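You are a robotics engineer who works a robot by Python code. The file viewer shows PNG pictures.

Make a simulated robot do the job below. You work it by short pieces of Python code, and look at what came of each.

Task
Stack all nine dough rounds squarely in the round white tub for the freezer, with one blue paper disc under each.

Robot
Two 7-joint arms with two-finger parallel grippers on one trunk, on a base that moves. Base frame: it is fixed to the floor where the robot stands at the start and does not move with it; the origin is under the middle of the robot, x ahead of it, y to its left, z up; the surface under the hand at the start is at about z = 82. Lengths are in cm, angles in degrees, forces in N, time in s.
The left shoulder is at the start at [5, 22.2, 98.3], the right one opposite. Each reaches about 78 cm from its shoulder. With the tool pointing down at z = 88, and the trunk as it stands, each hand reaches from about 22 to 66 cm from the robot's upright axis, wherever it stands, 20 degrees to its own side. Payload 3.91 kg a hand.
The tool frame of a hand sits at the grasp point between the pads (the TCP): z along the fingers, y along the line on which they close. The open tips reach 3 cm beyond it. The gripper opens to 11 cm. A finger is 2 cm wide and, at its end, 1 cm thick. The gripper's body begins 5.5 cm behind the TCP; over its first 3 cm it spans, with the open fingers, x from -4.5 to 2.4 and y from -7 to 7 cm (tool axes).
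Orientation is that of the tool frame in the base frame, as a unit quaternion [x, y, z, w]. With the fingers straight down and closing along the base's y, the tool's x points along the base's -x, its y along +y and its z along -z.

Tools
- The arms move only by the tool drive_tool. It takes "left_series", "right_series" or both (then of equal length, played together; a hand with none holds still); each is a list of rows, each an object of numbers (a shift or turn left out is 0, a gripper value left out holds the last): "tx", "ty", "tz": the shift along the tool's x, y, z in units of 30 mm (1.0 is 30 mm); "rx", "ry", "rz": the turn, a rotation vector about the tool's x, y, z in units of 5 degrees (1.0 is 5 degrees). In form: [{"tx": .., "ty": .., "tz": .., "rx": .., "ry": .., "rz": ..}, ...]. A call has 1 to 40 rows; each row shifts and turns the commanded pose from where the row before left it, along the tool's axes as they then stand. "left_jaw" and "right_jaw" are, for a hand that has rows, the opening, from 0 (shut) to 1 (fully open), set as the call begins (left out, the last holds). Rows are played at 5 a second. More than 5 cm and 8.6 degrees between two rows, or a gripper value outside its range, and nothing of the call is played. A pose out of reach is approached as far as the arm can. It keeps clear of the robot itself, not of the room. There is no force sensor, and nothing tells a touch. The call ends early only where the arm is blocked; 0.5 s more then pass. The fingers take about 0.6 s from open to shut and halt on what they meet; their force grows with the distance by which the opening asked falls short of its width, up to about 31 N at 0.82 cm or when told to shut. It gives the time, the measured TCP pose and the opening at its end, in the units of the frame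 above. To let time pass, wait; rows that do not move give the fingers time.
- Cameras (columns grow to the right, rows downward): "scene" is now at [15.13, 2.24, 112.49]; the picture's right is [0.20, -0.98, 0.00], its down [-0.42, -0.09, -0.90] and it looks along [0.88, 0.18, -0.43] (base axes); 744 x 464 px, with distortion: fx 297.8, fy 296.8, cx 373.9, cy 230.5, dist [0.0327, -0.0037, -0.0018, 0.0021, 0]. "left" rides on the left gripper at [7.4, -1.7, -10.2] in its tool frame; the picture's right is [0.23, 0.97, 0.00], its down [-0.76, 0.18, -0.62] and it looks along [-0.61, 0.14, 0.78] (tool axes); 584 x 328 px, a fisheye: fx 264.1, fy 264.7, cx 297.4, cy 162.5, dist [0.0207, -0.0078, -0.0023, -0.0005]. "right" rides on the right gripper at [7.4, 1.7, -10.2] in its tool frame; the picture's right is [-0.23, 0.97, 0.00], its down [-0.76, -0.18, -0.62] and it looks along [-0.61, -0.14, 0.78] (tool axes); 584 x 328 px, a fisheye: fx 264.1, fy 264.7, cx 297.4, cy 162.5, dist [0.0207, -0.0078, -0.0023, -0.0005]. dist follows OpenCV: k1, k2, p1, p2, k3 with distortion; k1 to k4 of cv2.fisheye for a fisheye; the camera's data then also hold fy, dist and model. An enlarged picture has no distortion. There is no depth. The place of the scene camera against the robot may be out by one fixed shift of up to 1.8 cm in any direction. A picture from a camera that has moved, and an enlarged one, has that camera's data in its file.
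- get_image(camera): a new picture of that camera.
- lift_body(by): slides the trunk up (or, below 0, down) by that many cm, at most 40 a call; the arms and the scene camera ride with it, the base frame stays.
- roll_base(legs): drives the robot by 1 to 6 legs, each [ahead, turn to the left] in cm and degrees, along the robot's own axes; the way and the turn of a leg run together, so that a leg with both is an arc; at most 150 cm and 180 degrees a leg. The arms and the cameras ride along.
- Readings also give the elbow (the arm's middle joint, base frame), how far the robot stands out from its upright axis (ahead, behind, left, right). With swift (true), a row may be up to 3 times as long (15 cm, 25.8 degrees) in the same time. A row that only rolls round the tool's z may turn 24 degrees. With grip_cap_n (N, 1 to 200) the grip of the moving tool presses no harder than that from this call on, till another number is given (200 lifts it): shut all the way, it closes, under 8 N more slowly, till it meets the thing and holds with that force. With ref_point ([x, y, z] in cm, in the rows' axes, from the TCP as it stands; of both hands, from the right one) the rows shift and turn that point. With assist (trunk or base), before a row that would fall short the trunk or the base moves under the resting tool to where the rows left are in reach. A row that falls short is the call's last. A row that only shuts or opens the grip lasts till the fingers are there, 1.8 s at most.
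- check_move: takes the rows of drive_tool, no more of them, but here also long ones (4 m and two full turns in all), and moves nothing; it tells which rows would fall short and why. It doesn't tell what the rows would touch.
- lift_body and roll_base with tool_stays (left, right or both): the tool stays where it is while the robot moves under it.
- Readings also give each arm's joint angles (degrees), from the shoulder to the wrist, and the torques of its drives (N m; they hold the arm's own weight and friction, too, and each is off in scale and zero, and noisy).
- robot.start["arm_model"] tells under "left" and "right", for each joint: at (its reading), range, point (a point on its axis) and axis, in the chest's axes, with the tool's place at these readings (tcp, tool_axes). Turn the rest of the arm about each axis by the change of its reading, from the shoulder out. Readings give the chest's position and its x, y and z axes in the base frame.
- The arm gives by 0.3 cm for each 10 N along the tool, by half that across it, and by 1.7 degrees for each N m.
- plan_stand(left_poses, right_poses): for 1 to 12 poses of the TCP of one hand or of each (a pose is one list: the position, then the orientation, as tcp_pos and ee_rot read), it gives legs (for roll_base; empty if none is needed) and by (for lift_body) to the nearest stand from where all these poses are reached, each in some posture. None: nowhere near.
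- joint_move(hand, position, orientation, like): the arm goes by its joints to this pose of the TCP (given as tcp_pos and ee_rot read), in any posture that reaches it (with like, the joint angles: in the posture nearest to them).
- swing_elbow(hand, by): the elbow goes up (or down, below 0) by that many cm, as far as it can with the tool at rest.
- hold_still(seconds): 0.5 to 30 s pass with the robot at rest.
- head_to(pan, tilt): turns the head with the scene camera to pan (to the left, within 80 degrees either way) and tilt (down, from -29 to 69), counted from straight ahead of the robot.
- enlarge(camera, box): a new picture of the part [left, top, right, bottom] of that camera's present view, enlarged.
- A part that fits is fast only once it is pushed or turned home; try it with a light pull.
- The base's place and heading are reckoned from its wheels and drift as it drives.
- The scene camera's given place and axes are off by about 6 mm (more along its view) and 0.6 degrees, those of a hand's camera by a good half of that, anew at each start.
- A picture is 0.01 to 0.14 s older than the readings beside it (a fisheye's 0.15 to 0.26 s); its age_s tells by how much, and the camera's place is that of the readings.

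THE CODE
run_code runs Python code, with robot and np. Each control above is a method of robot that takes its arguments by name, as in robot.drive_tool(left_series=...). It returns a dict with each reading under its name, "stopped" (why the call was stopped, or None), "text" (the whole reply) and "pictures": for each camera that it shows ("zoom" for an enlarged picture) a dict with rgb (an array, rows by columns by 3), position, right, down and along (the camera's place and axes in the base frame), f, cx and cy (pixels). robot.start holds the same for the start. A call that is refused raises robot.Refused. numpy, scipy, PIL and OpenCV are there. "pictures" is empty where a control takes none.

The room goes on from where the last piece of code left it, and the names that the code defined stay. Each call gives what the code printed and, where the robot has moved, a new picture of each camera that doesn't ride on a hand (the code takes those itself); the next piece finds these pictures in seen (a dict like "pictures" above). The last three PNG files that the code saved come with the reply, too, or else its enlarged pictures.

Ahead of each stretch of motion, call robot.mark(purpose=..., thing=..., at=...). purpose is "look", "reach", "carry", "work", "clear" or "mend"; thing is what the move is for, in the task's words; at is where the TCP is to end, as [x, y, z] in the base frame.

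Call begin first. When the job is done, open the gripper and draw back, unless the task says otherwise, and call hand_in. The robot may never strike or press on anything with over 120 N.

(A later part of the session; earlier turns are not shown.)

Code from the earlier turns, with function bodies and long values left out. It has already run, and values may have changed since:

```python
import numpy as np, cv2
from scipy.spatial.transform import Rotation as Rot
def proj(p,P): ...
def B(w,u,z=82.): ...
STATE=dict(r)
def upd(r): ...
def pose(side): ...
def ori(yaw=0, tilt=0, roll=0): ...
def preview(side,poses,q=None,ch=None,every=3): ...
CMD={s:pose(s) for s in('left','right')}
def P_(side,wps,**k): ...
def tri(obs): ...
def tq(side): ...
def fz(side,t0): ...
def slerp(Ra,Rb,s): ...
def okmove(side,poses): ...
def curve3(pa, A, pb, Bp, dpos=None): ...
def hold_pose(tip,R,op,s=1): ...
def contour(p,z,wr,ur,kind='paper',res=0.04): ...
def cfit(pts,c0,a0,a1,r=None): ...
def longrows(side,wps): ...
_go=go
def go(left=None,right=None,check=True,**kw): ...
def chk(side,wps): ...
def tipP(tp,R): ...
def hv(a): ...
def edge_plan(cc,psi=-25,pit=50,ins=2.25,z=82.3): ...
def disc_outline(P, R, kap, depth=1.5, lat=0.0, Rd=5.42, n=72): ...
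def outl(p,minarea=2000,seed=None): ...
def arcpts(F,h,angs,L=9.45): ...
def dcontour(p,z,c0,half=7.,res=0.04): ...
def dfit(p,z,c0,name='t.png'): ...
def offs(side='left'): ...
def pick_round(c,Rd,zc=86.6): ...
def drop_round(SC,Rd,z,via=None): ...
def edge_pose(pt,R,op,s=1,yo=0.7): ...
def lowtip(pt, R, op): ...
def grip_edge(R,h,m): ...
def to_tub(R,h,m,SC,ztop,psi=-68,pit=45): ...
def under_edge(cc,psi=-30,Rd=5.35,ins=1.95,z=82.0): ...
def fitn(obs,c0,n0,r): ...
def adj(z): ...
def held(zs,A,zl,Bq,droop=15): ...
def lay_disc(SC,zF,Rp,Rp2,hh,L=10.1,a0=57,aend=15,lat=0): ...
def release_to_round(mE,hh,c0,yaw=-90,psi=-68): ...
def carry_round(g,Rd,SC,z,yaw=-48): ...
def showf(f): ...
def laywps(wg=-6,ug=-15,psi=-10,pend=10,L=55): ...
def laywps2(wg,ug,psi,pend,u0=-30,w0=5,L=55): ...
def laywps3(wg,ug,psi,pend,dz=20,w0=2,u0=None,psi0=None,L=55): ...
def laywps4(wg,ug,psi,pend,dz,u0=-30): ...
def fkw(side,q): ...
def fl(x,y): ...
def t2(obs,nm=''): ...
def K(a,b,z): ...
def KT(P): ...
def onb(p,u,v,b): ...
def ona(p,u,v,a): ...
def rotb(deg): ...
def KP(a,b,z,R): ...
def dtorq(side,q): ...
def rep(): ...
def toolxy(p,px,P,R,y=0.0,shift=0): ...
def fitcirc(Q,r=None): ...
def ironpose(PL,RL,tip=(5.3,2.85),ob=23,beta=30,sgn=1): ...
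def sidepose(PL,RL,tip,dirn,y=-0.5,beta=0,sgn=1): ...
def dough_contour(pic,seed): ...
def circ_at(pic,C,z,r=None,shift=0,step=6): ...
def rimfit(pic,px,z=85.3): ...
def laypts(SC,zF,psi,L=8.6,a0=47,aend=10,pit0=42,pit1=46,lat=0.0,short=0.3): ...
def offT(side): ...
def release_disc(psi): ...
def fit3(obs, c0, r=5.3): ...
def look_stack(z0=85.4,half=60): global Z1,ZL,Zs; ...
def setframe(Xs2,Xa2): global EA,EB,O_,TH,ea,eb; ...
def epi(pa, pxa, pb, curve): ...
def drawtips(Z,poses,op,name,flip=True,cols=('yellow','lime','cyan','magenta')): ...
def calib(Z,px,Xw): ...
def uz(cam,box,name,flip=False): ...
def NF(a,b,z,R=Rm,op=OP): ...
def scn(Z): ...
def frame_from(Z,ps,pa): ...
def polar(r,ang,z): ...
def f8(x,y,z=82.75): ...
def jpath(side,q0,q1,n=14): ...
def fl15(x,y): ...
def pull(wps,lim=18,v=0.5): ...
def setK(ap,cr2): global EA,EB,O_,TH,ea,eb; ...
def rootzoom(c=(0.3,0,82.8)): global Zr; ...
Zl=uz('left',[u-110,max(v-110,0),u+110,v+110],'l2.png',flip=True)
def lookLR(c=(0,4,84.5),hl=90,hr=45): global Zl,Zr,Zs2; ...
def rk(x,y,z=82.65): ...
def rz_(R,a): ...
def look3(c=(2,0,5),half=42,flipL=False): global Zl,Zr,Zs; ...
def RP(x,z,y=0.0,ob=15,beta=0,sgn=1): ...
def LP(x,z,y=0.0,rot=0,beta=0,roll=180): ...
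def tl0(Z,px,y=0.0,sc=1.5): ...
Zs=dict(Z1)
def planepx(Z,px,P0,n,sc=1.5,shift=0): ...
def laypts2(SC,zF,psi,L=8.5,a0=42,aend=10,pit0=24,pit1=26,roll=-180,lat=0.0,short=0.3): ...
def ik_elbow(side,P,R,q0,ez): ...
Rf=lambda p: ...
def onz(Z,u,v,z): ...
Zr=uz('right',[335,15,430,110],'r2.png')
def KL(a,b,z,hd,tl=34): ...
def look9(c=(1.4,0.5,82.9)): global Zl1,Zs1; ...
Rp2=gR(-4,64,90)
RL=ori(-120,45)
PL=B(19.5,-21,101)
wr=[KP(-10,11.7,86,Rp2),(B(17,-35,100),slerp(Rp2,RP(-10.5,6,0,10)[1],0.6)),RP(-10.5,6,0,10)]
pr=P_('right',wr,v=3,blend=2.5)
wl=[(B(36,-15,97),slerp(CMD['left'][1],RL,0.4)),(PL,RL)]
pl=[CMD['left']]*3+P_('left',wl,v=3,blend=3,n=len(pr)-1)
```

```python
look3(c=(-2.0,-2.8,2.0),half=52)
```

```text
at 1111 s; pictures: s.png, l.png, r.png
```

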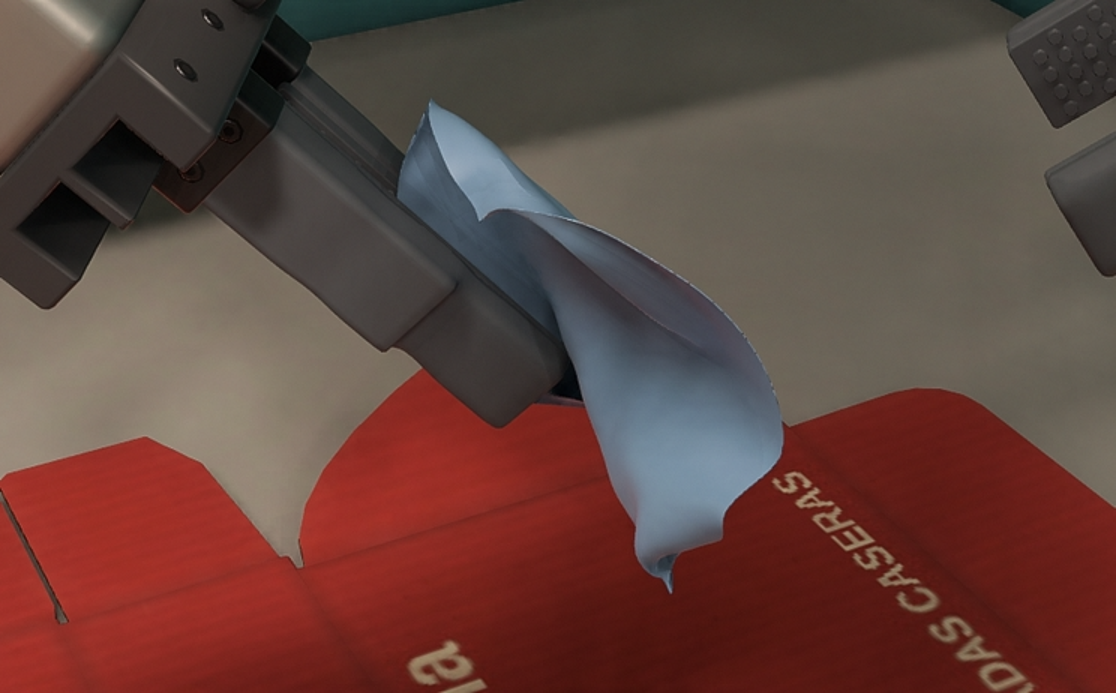

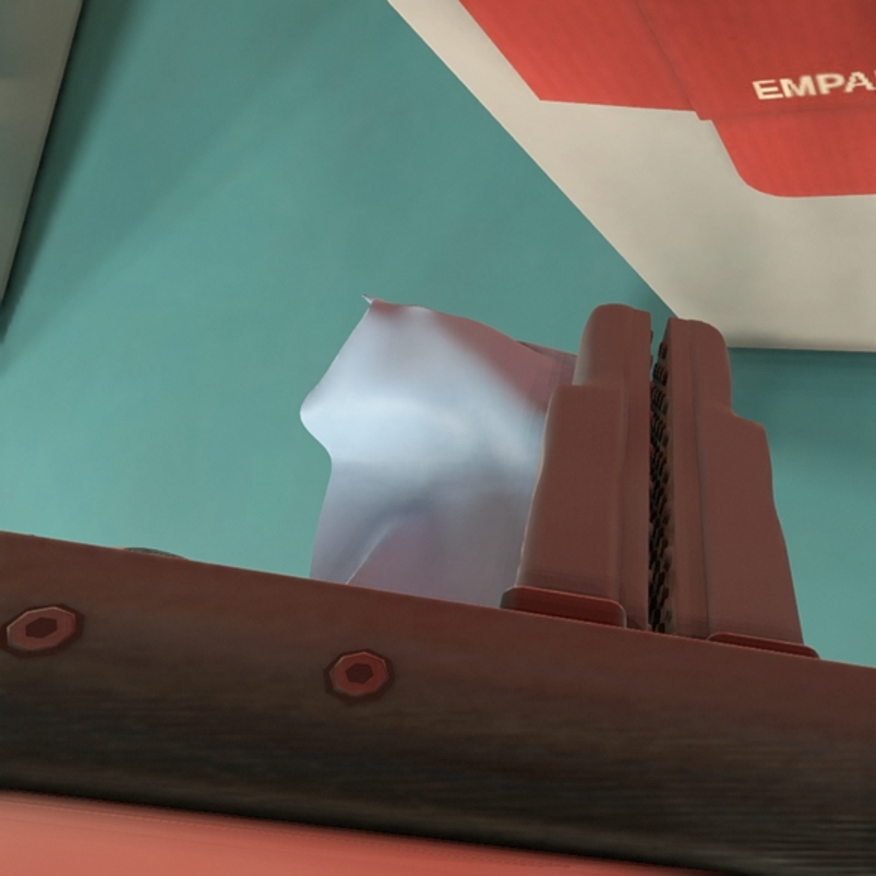

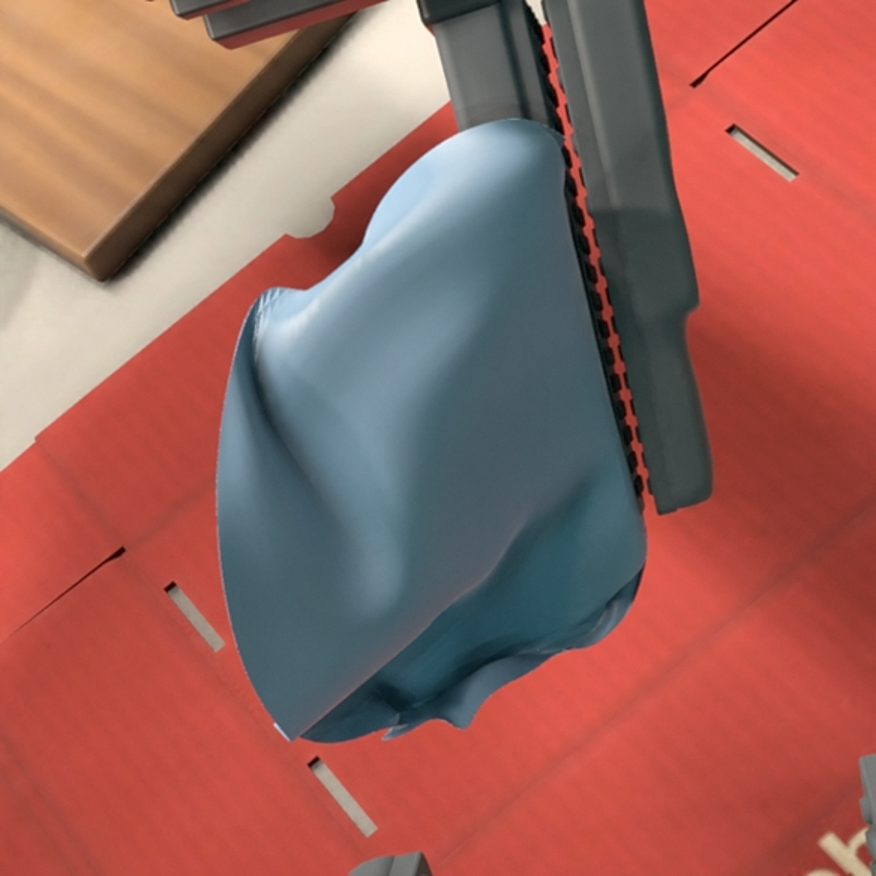

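```python
Pl,Rl=pose('left')
Zc,sh=calib(Zs,[(499/1.5,427/1.5),(568/1.5,355/1.5)],[Pl+Rl@np.array([1,-1.05,3.0]),Pl+Rl@np.array([-1,-1.05,3.0])]); print(sh)
cr_=[(565,145),(550,127),(515,119),(475,128),(440,145),(405,172),(385,195),(360,252),(335,272),(310,288),(265,290),(240,335),(225,390),(218,460),(218,520),(225,590),(238,645),(255,690),(275,725),(290,740),(330,742),(385,738),(460,728),(490,695),(520,680),(590,648),(635,600)]
cr_=[(u/1.5,v/1.5) for u,v in cr_]
tf=lambda X:(RL.T@(X-PL)).round(2)
for q,(i,j) in [((405,160),(0,4)),((430,102),(0,6)),((440,150),(2,8)),((480,222),(4,10)),((492,211),(7,12)),((560,218),(9,14)),((650,258),(10,15)),((730,320),(12,17)),((778,410),(14,20)),((780,455),(15,21)),((725,512),(16,21)),((722,538),(16,22)),((670,592),(19,24))]:
    X,e=epi(Zc,(q[0]/1.5,q[1]/1.5),Zr,cr_[i:j]); print(q,tf(X),e,(proj(Zr,X)[0]*1.5).round(0),(proj(Zl,X)[0]*1.5).round(0))
X,e=tri([(Zc,670/1.5,592/1.5),(Zl,363/1.5,295/1.5)]); print('tip',tf(X),e,(proj(Zr,X)[0]*1.5).round(0))
X,e=tri([(Zc,722/1.5,538/1.5),(Zl,301/1.5,413/1.5)]); print('M',tf(X),e,(proj(Zr,X)[0]*1.5).round(0))
```

```text
[-0.06  0.01 -0.09]
(405, 160) [-1.65 -0.2  -2.04] 20.2 [565. 161.] [634. 632.]
(430, 102) [-3.16 -1.06 -2.48] 0.2 [485. 126.] [556. 713.]
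(440, 150) [-3.22 -2.54 -2.09] 0.3 [391. 188.] [460. 680.]
(480, 222) [-3.36 -4.06 -1.15] 6.7 [310. 293.] [372. 624.]
(492, 211) [-3.88 -4.59 -1.23] 0.3 [263. 294.] [336. 645.]
(560, 218) [-4.77 -5.01 -0.5 ] 1.0 [233. 360.] [324. 643.]
(650, 258) [-5.52 -5.54  0.88] 0.2 [218. 481.] [318. 609.]
(730, 320) [-5.81 -5.92  2.47] 0.6 [230. 609.] [324. 559.]
(778, 410) [-5.27 -6.12  4.21] 0.3 [273. 722.] [338. 485.]
(780, 455) [-4.71 -6.23  4.74] 10.6 [290. 747.] [340. 449.]
(725, 512) [-3.29 -6.34  5.01] 0.1 [314. 741.] [338. 387.]
(722, 538) [-3.11 -6.84  5.02] 8.0 [290. 745.] [313. 375.]
(670, 592) [-1.55 -6.65  5.44] 0.2 [333. 742.] [328. 300.]
tip [-1.34 -6.08  5.7 ] [[1.2, -3.1], [-1.5, -2.8]] [370. 746.]
M [-3.6  -7.16  4.72] [[3.5, -12.0], [-4.9, -9.3]] [257. 740.]
at 1111 s; pictures: none, as the robot has not moved
```

```python
def LE(beta,x=-0.64,z=3.0,y=0.0):
    # left pose with the pads' -x edge at (x,y) of the frame, rolled by beta about that edge
    R=RL@Rot.from_euler('z',beta,degrees=True).as_matrix()
    return (PL+RL@np.array([x,y,z])+R[:,0]*1.0-3*R[:,2],R)
pl=P_('left',[LE(-50)],v=2.5); pr=P_('right',[RP(-10.3,1.7,0,4)],v=2.0,n=len(pl))
go(left=pl,right=pr,rj=4)
look3(c=(-4.5,-0.5,2.0),half=48)
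```

```text
left wuz [ 18.79 -20.59 101.19] off [-0.05  0.02  0.19] rot [ 0.2 -0.1  0.1] w 0.15 q [68.0, 48.0, -46.0, 102.0, 103.0, -80.0, 20.0] elb [ 22.  16. 101.]
right wuz [ 14.13 -30.23 109.05] off [0.   0.08 0.  ] rot [-0.3 -0.  -0. ] w 4.07 q [100.0, 22.0, -79.0, 71.0, -49.0, 74.0, -49.0] elb [-21. -45. 113.]
t 1113.6 stopped None
at 1114 s; pictures: scene, s.png, l.png, r.png
```

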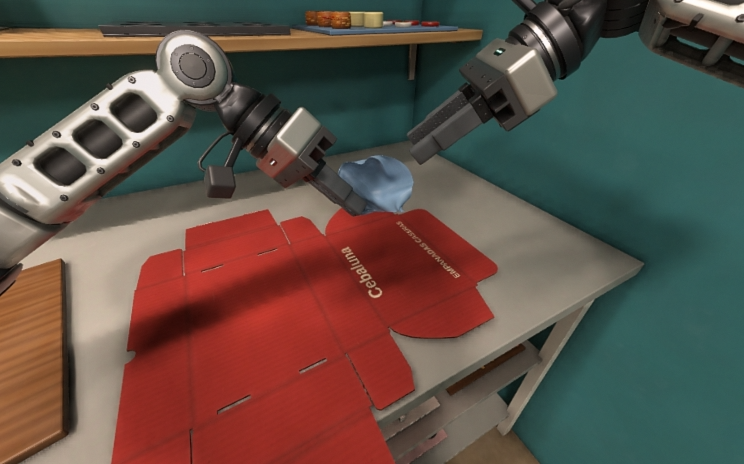

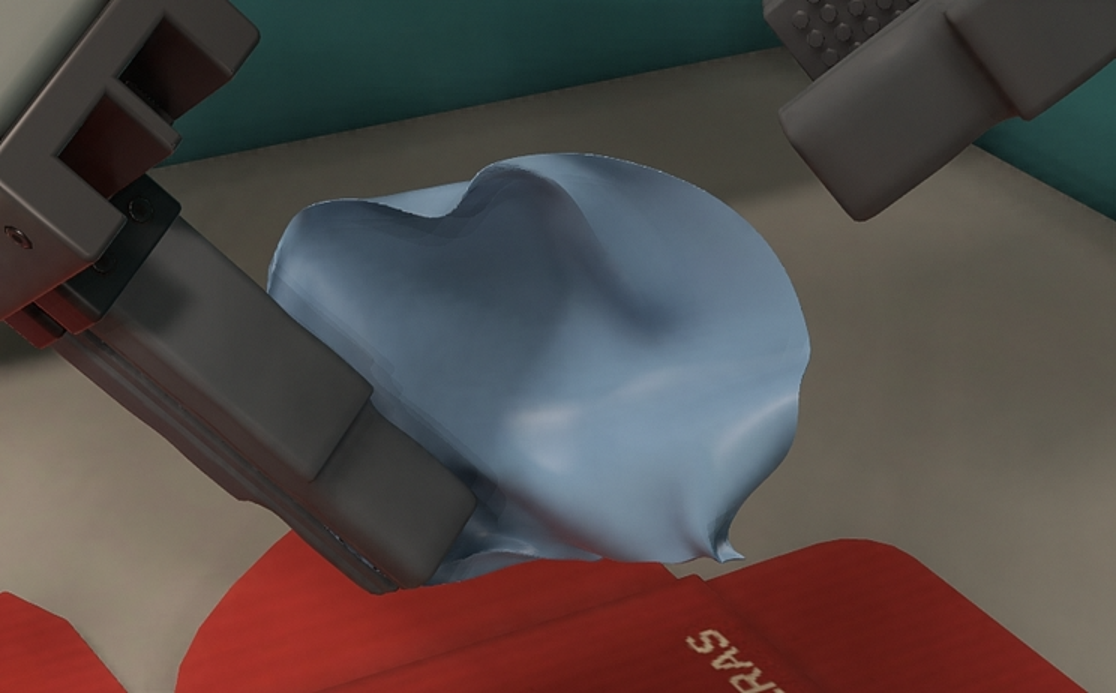

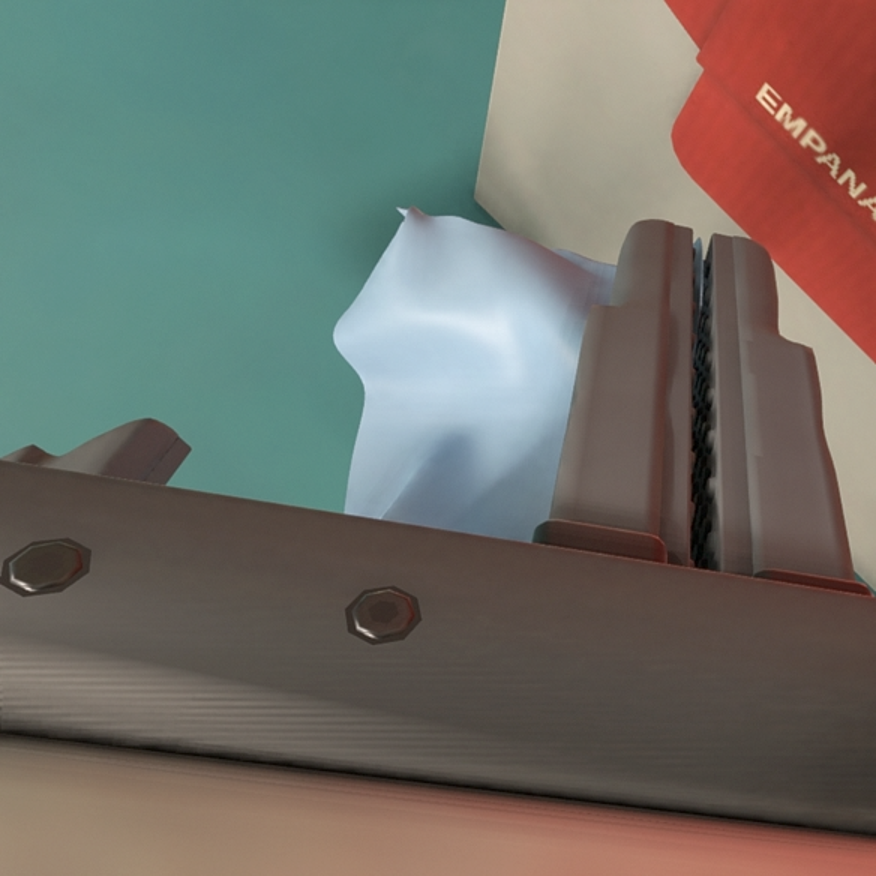

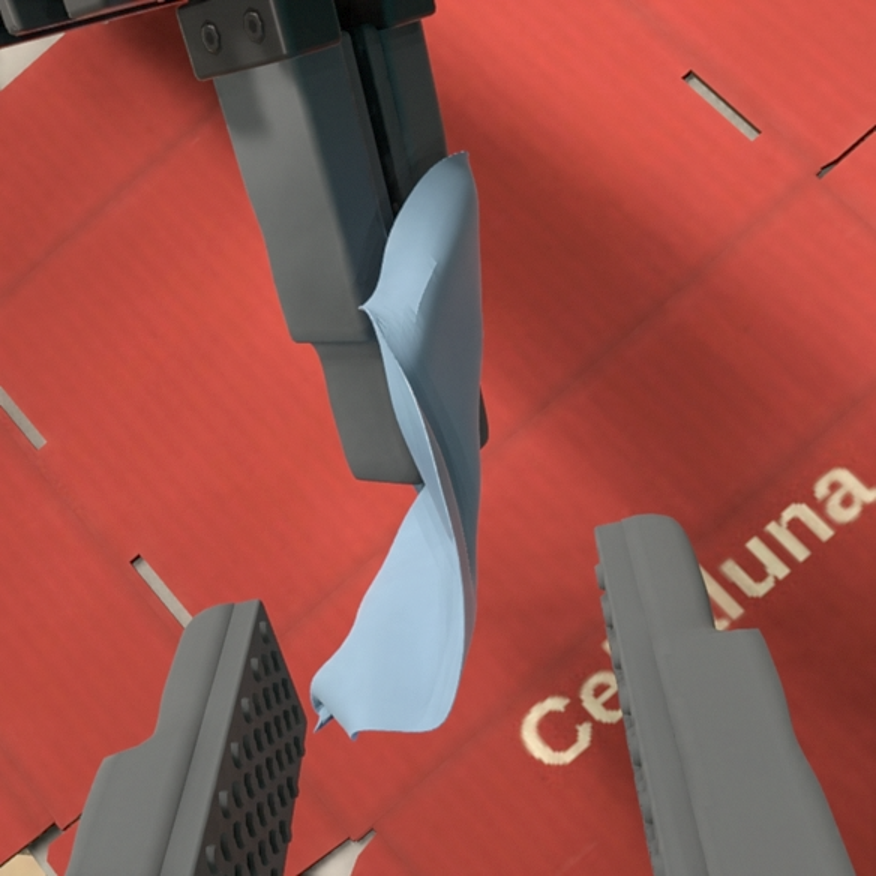

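```python
go(right=P_('right',[RP(-6.2,1.7,0,4)],v=1.5),quiet=True)
go(right=[CMD['right']]*2,rj=0,cap=200,quiet=True); upd(robot.hold_still(seconds=0.5)); print(STATE['right_width'])
T0l=tq('left'); T0r=tq('right')
go(left=P_('left',[LE(-10,x=-0.35),LE(28,x=-0.1)],v=1.0,va=6),quiet=True)
print(fz('left',T0l),fz('right',T0r),offT('left'),offT('right'))
look3(c=(-4.0,-0.5,2.5),half=48)
```

```text
0.17
[-0.1 -2.9  1.1] [ 0.8  1.5 -0.9] [-0.12  0.02  0.17] [ 0.12  0.18 -0.12]
at 1119 s; pictures: scene, s.png, l.png, r.png
```

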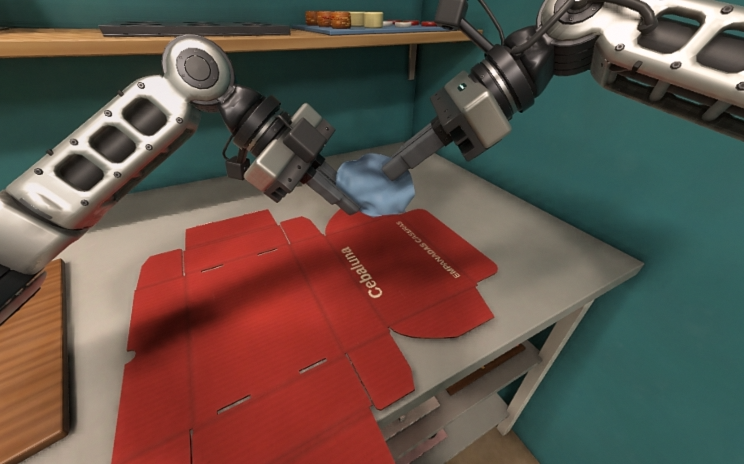

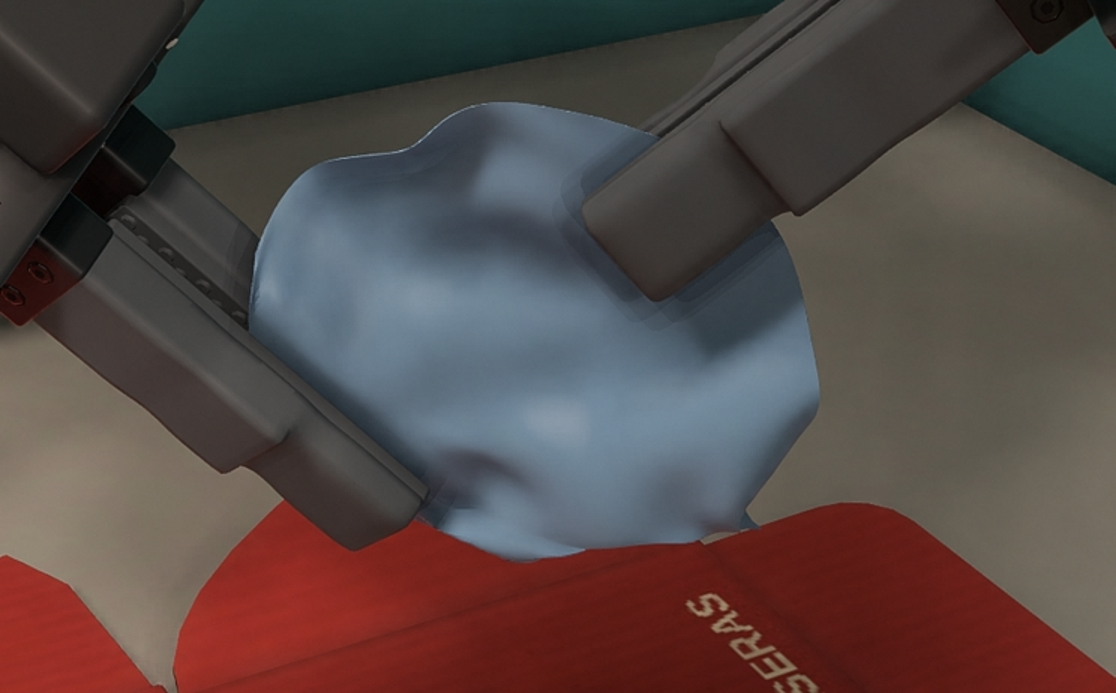

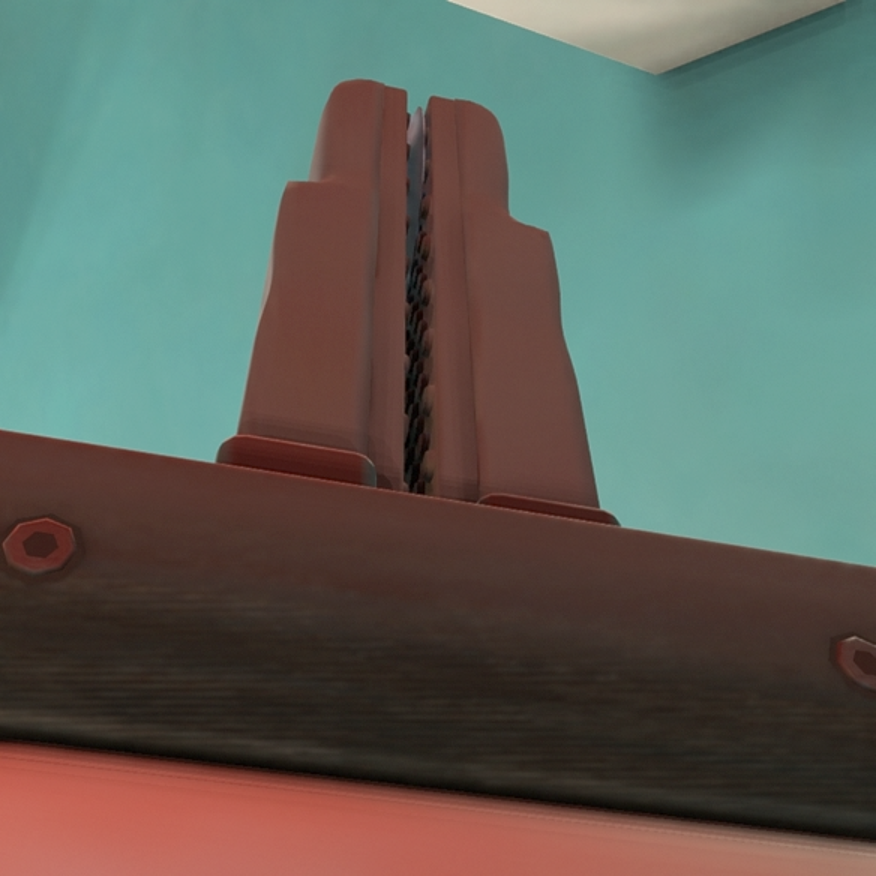

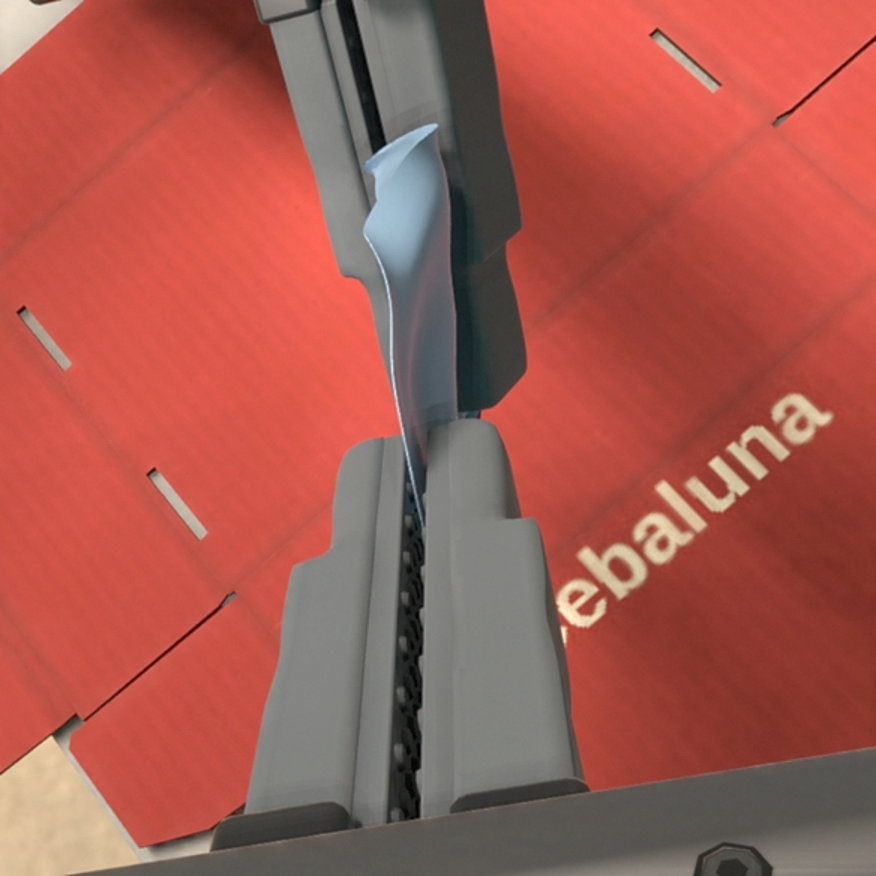

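```python
go(left=[CMD['left']]+P_('left',[LE(8,x=-0.1,z=0.5),LP(-1.5,-3.6,0,0,0,0),LP(-3.7,-4.2,0,0,0,0)],v=1.6,blend=1),lj=3.6,quiet=True)
look3(c=(-4.0,0,2.0),half=48)
```

```text
at 1122 s; pictures: scene, s.png, l.png, r.png
```

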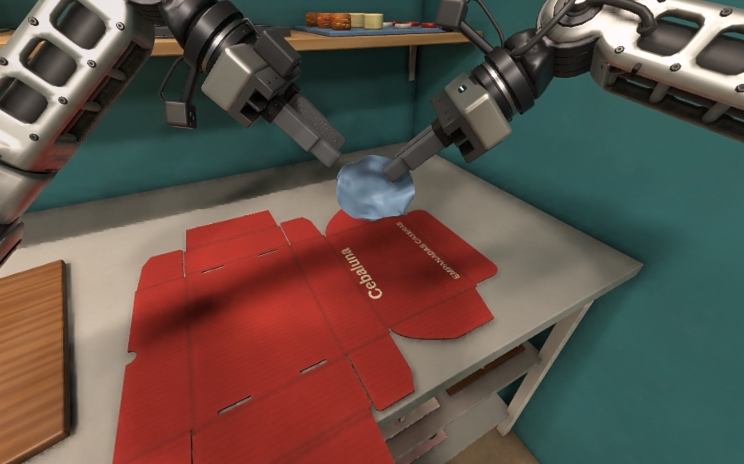

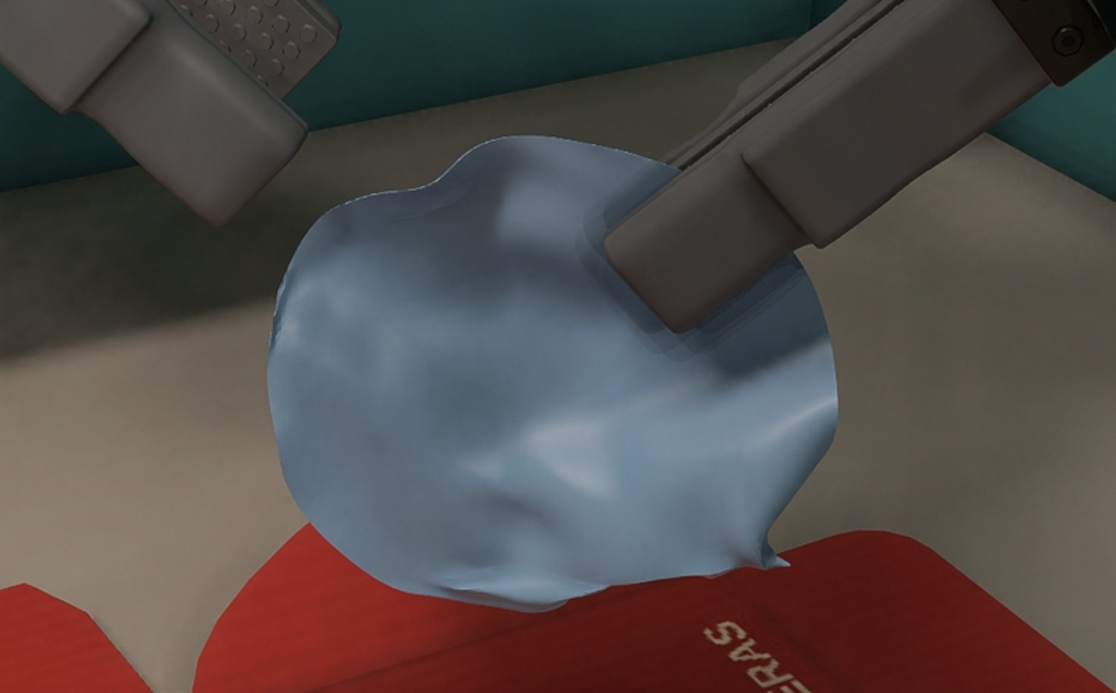

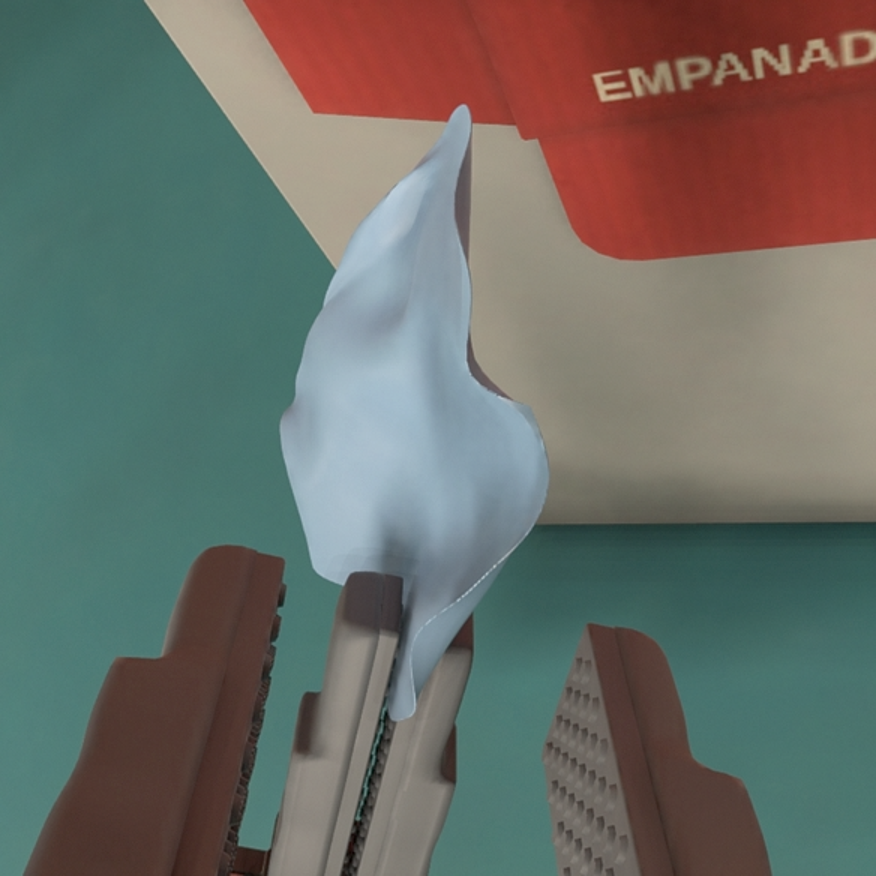

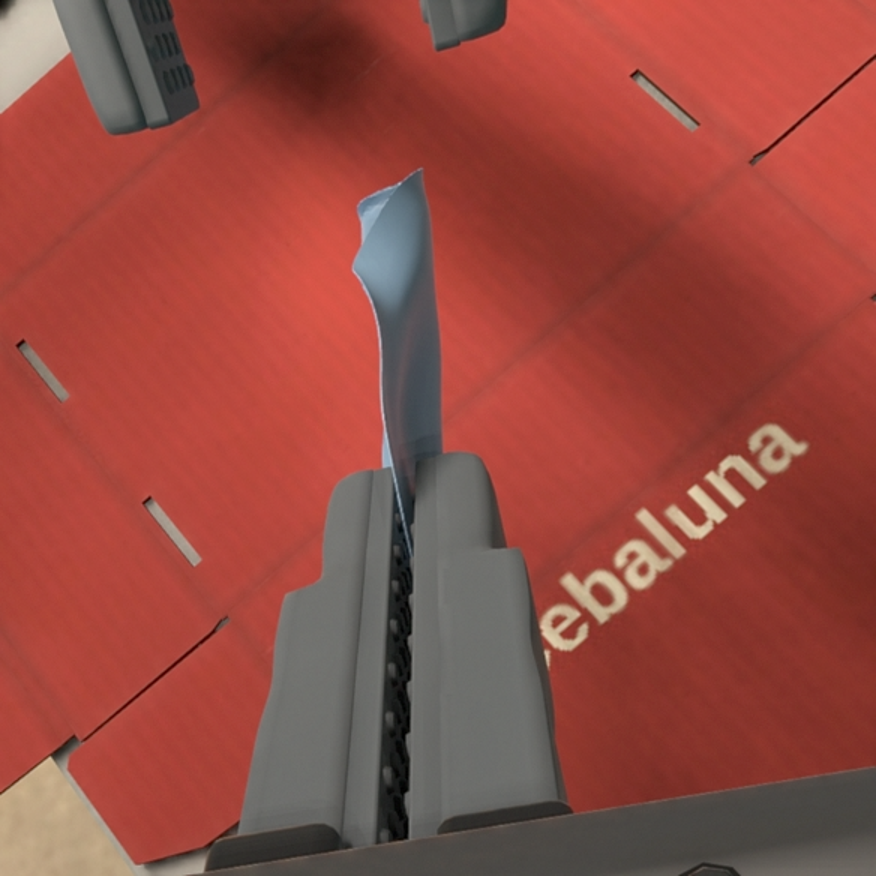

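```python
Pr,Rr=pose('right')
c1=[Pr+Rr@np.array([sx,sy*1.05,3.0]) for sx in (1,-1) for sy in (1,-1)]
print([tf(x) for x in c1],[(proj(Zs,x)[0]*1.5).round(0) for x in c1])
near=[x for x in c1 if tf(x)[1]<0]; near.sort(key=lambda x:tf(x)[2])
Zc,sh=calib(Zs,[(603/1.5,240/1.5),(678/1.5,332/1.5)],near); print(sh)
px=[(670,165),(600,146),(520,135),(470,152),(430,183),(370,193),(325,212),(290,265),(272,340),(270,400),(282,470),(320,535),(390,586),(470,603),(540,612),(610,587),(700,574),(790,565),(768,535),(800,490),(835,435),(836,370),(820,295),(798,255)]
Q=tl0(Zc,px,0.0); print(Q.tolist())
idx=[0,1,2,5,6,7,8,9,10,11,12,21,22,23]
cc,res=fitcirc(Q[idx]); print(cc,res)
print((np.linalg.norm(Q-cc[:2],axis=1)-5.3).round(1).tolist())
```

```text
[array([-6.1 ,  1.07,  0.7 ]), array([-6.1 , -1.03,  0.7 ]), array([-5.96,  1.07,  2.69]), array([-5.96, -1.03,  2.7 ])] [array([596., 197.]), array([595., 248.]), array([668., 277.]), array([670., 331.])]
[ 0.05  0.13 -0.05]
[[-7.58, 0.79], [-6.97, -0.27], [-6.15, -1.34], [-5.34, -1.72], [-4.46, -1.81], [-3.59, -2.41], [-2.79, -2.71], [-1.61, -2.49], [-0.28, -1.76], [0.66, -0.99], [1.61, 0.12], [2.17, 1.56], [2.07, 3.26], [1.25, 4.6], [0.42, 5.69], [-0.95, 6.21], [-2.39, 7.19], [-3.75, 8.22], [-3.9, 7.43], [-4.98, 7.1], [-6.19, 6.66], [-7.07, 5.67], [-7.82, 4.36], [-8.04, 3.52]]
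[-2.91  2.61  5.14] [-0.12 -0.15 -0.02 -0.07  0.19  0.13 -0.03 -0.07  0.02  0.05 -0.12  0.03  0.08  0.08]
[-0.3, -0.3, -0.2, -0.3, -0.6, -0.2, 0.0, -0.0, -0.2, -0.2, -0.1, -0.1, -0.3, -0.7, -0.8, -1.2, -0.7, 0.4, -0.4, -0.4, -0.1, -0.1, -0.1, -0.1]
at 1122 s; pictures: none, as the robot has not moved
```

```python
go(left=P_('left',[LP(-3.35,-0.6,0.1,-8,0,0)],v=1.4),quiet=True)
go(left=[CMD['left']]*2,lj=0,cap=200,quiet=True); upd(robot.hold_still(seconds=0.5)); print(STATE['left_width'])
go(right=[CMD['right']]+P_('right',[RP(-8.6,3.6,0.4,14),RP(-9.2,7.2,0.8,24)],v=1.6,blend=1),rj=4.5,quiet=True)
look3(c=(-2.6,0,3.5),half=44)
```

```text
0.17
at 1127 s; pictures: scene, s.png, l.png, r.png
```

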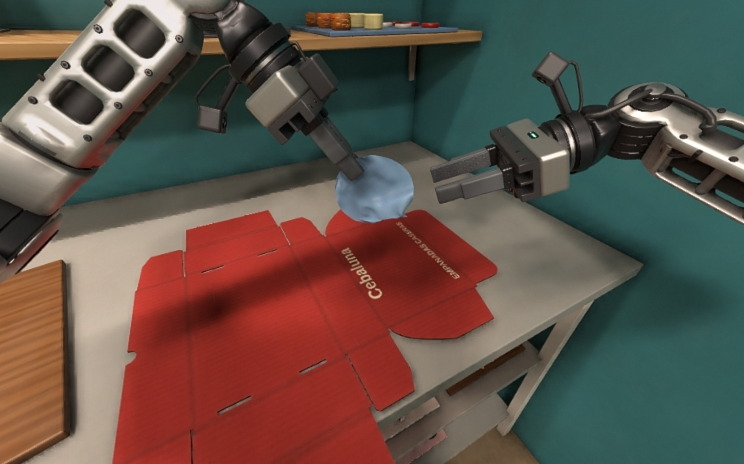

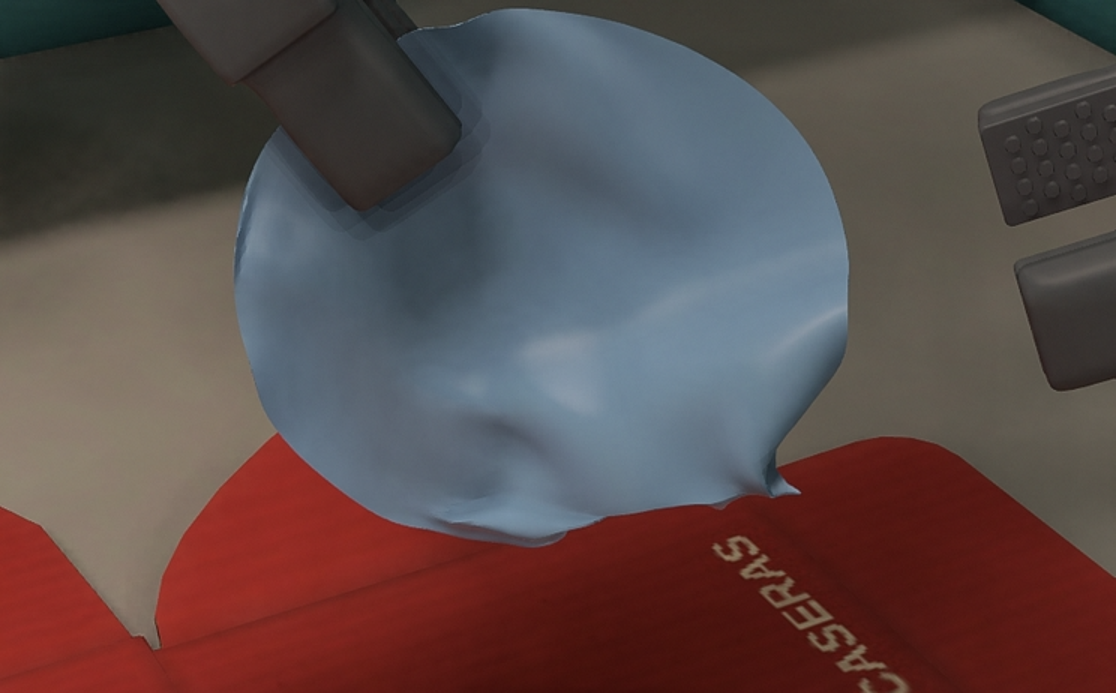

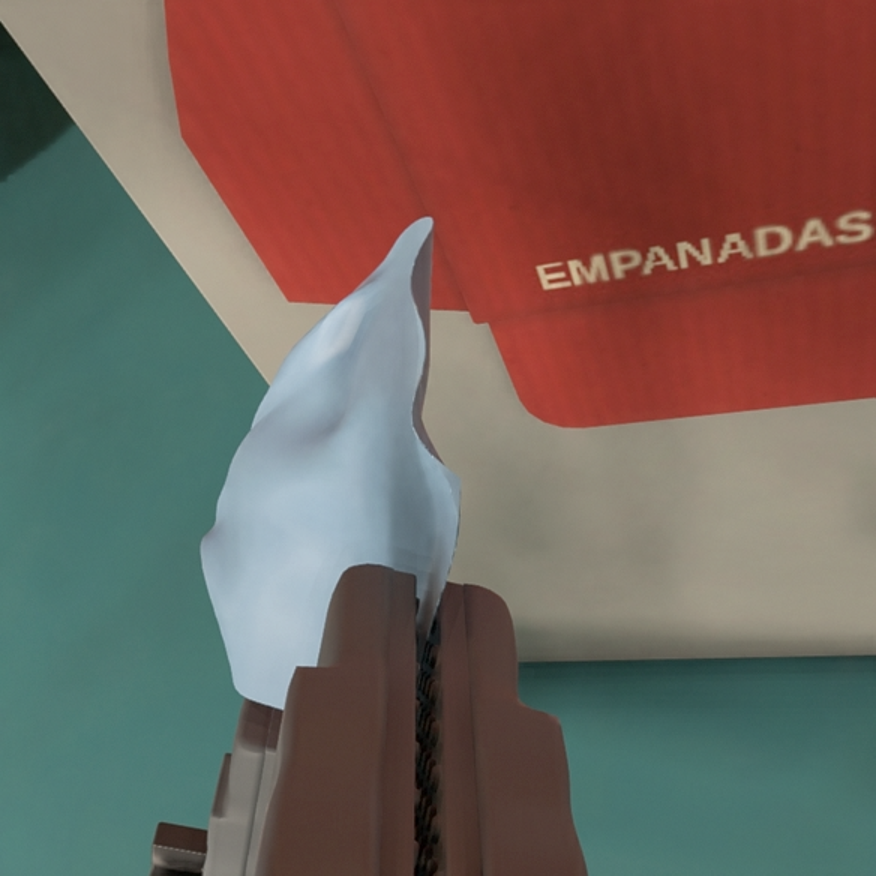

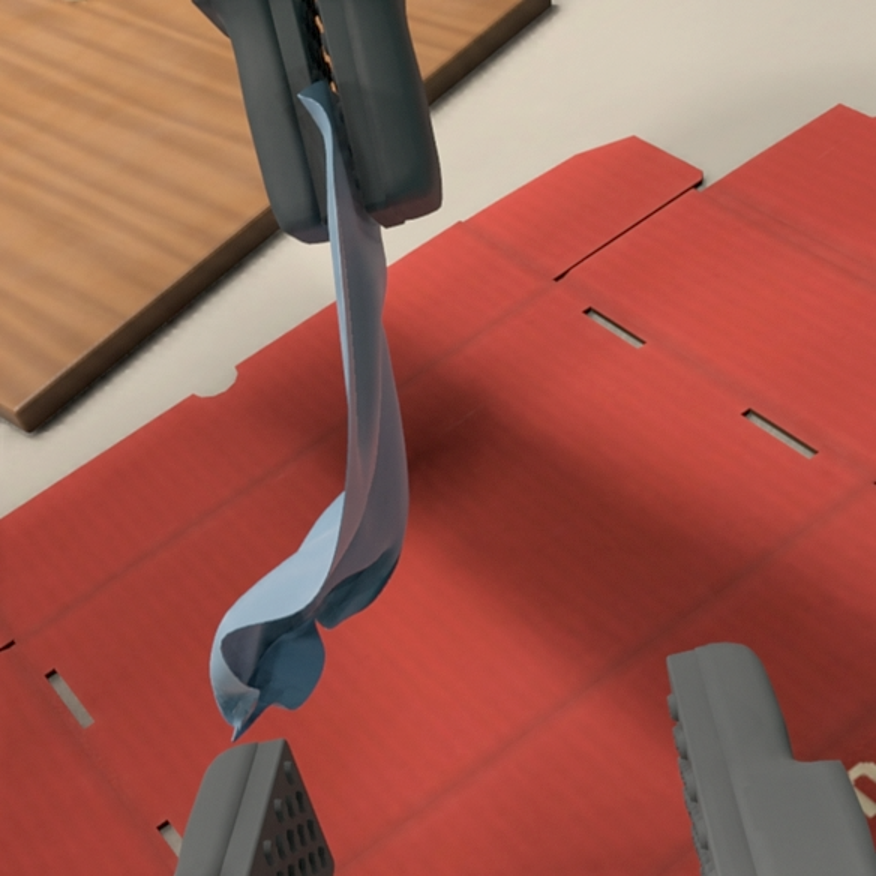

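```python
C9=np.array([-2.9,2.6]); ob=22; o0=np.array([np.sin(np.radians(ob)),np.cos(np.radians(ob))]); z0=np.array([o0[1],-o0[0]])
def RS(out,zr,beta=0,y=0.1): p=C9+out*o0+zr*z0; return RP(p[0],p[1],y,ob,beta,1)
go(right=P_('right',[RS(-0.3,-6.0),RS(-0.3,2.6)],v=1.8,blend=1),quiet=True)
go(right=[CMD['right']]*3,rj=0,cap=3,quiet=True); upd(robot.hold_still(seconds=0.6)); print(STATE['right_width'],STATE['left_width'])
look3(c=(-2.6,0,3.5),half=44)
```

```text
0.3 0.17
at 1133 s; pictures: scene, s.png, l.png, r.png
```

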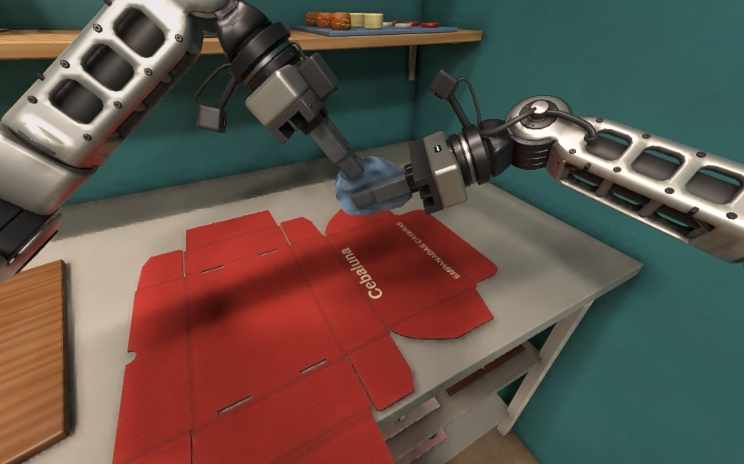

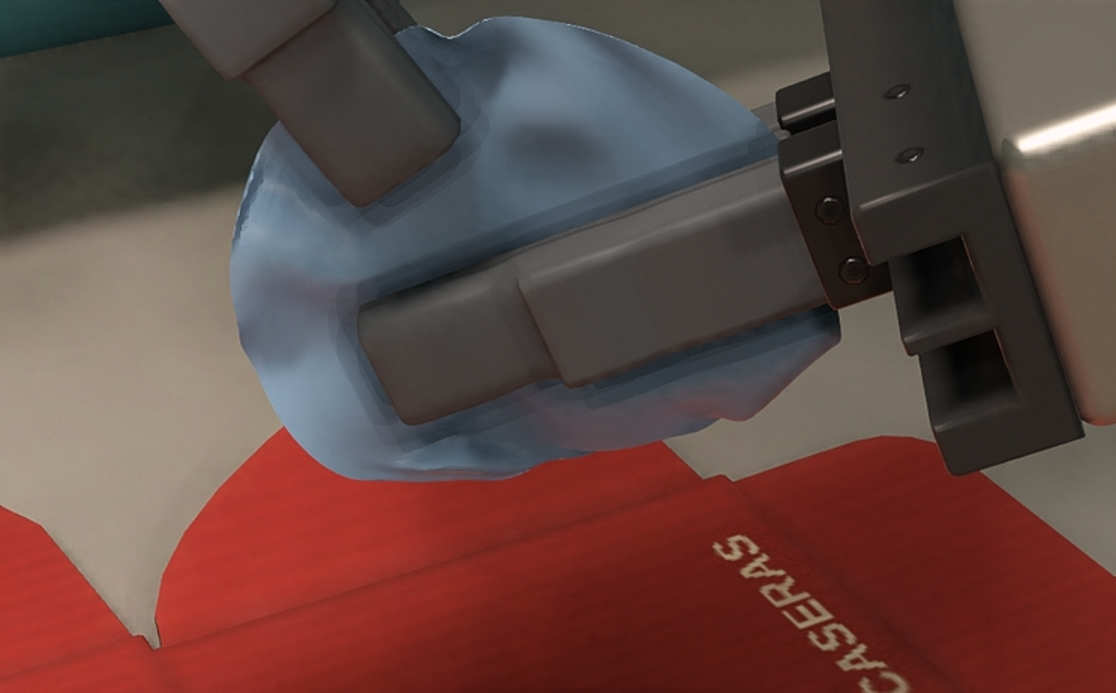

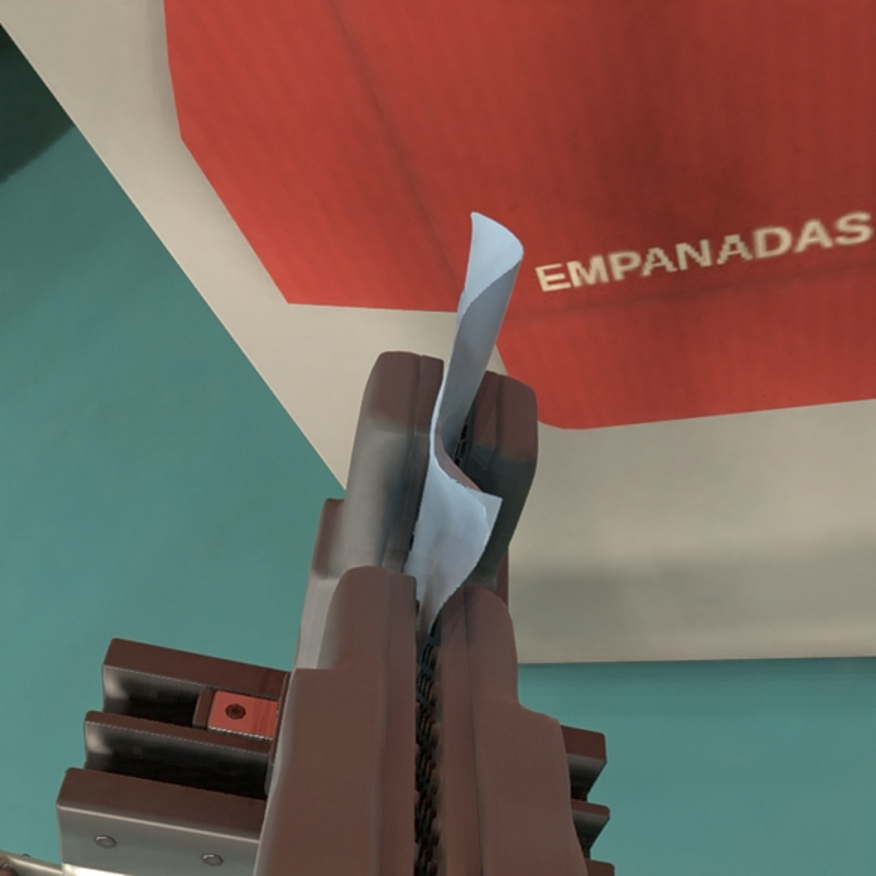

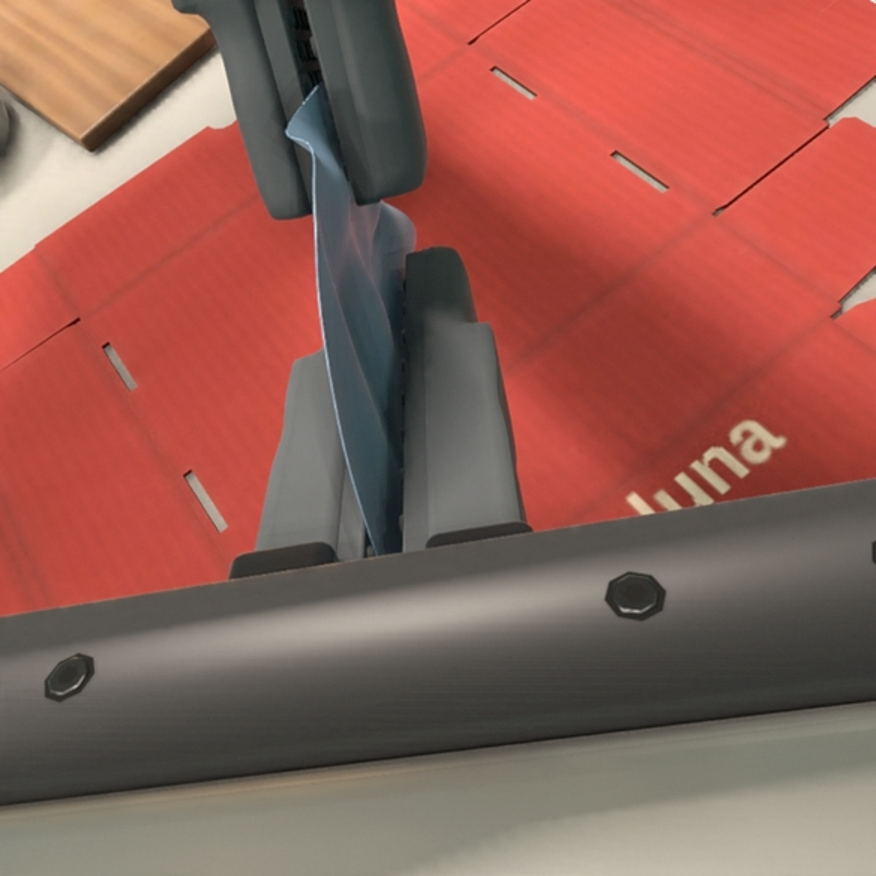

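```python
go(right=P_('right',[RS(1.5,2.6,4),RS(3.5,2.8,12),RS(5.0,2.8,22),RS(7.2,2.8,24)],v=0.55,va=4,blend=0.5),quiet=True)
print(STATE['right_width'],STATE['left_width'])
go(right=P_('right',[RS(7.6,-2.5,10,0.1),RS(5.0,-8.0,0,0.4)],v=2,blend=2),rj=4.0,cap=200,quiet=True)
look3(c=(-2.6,0,3.2),half=44)
```

```text
0.0 0.17
at 1139 s; pictures: scene, s.png, l.png, r.png
```

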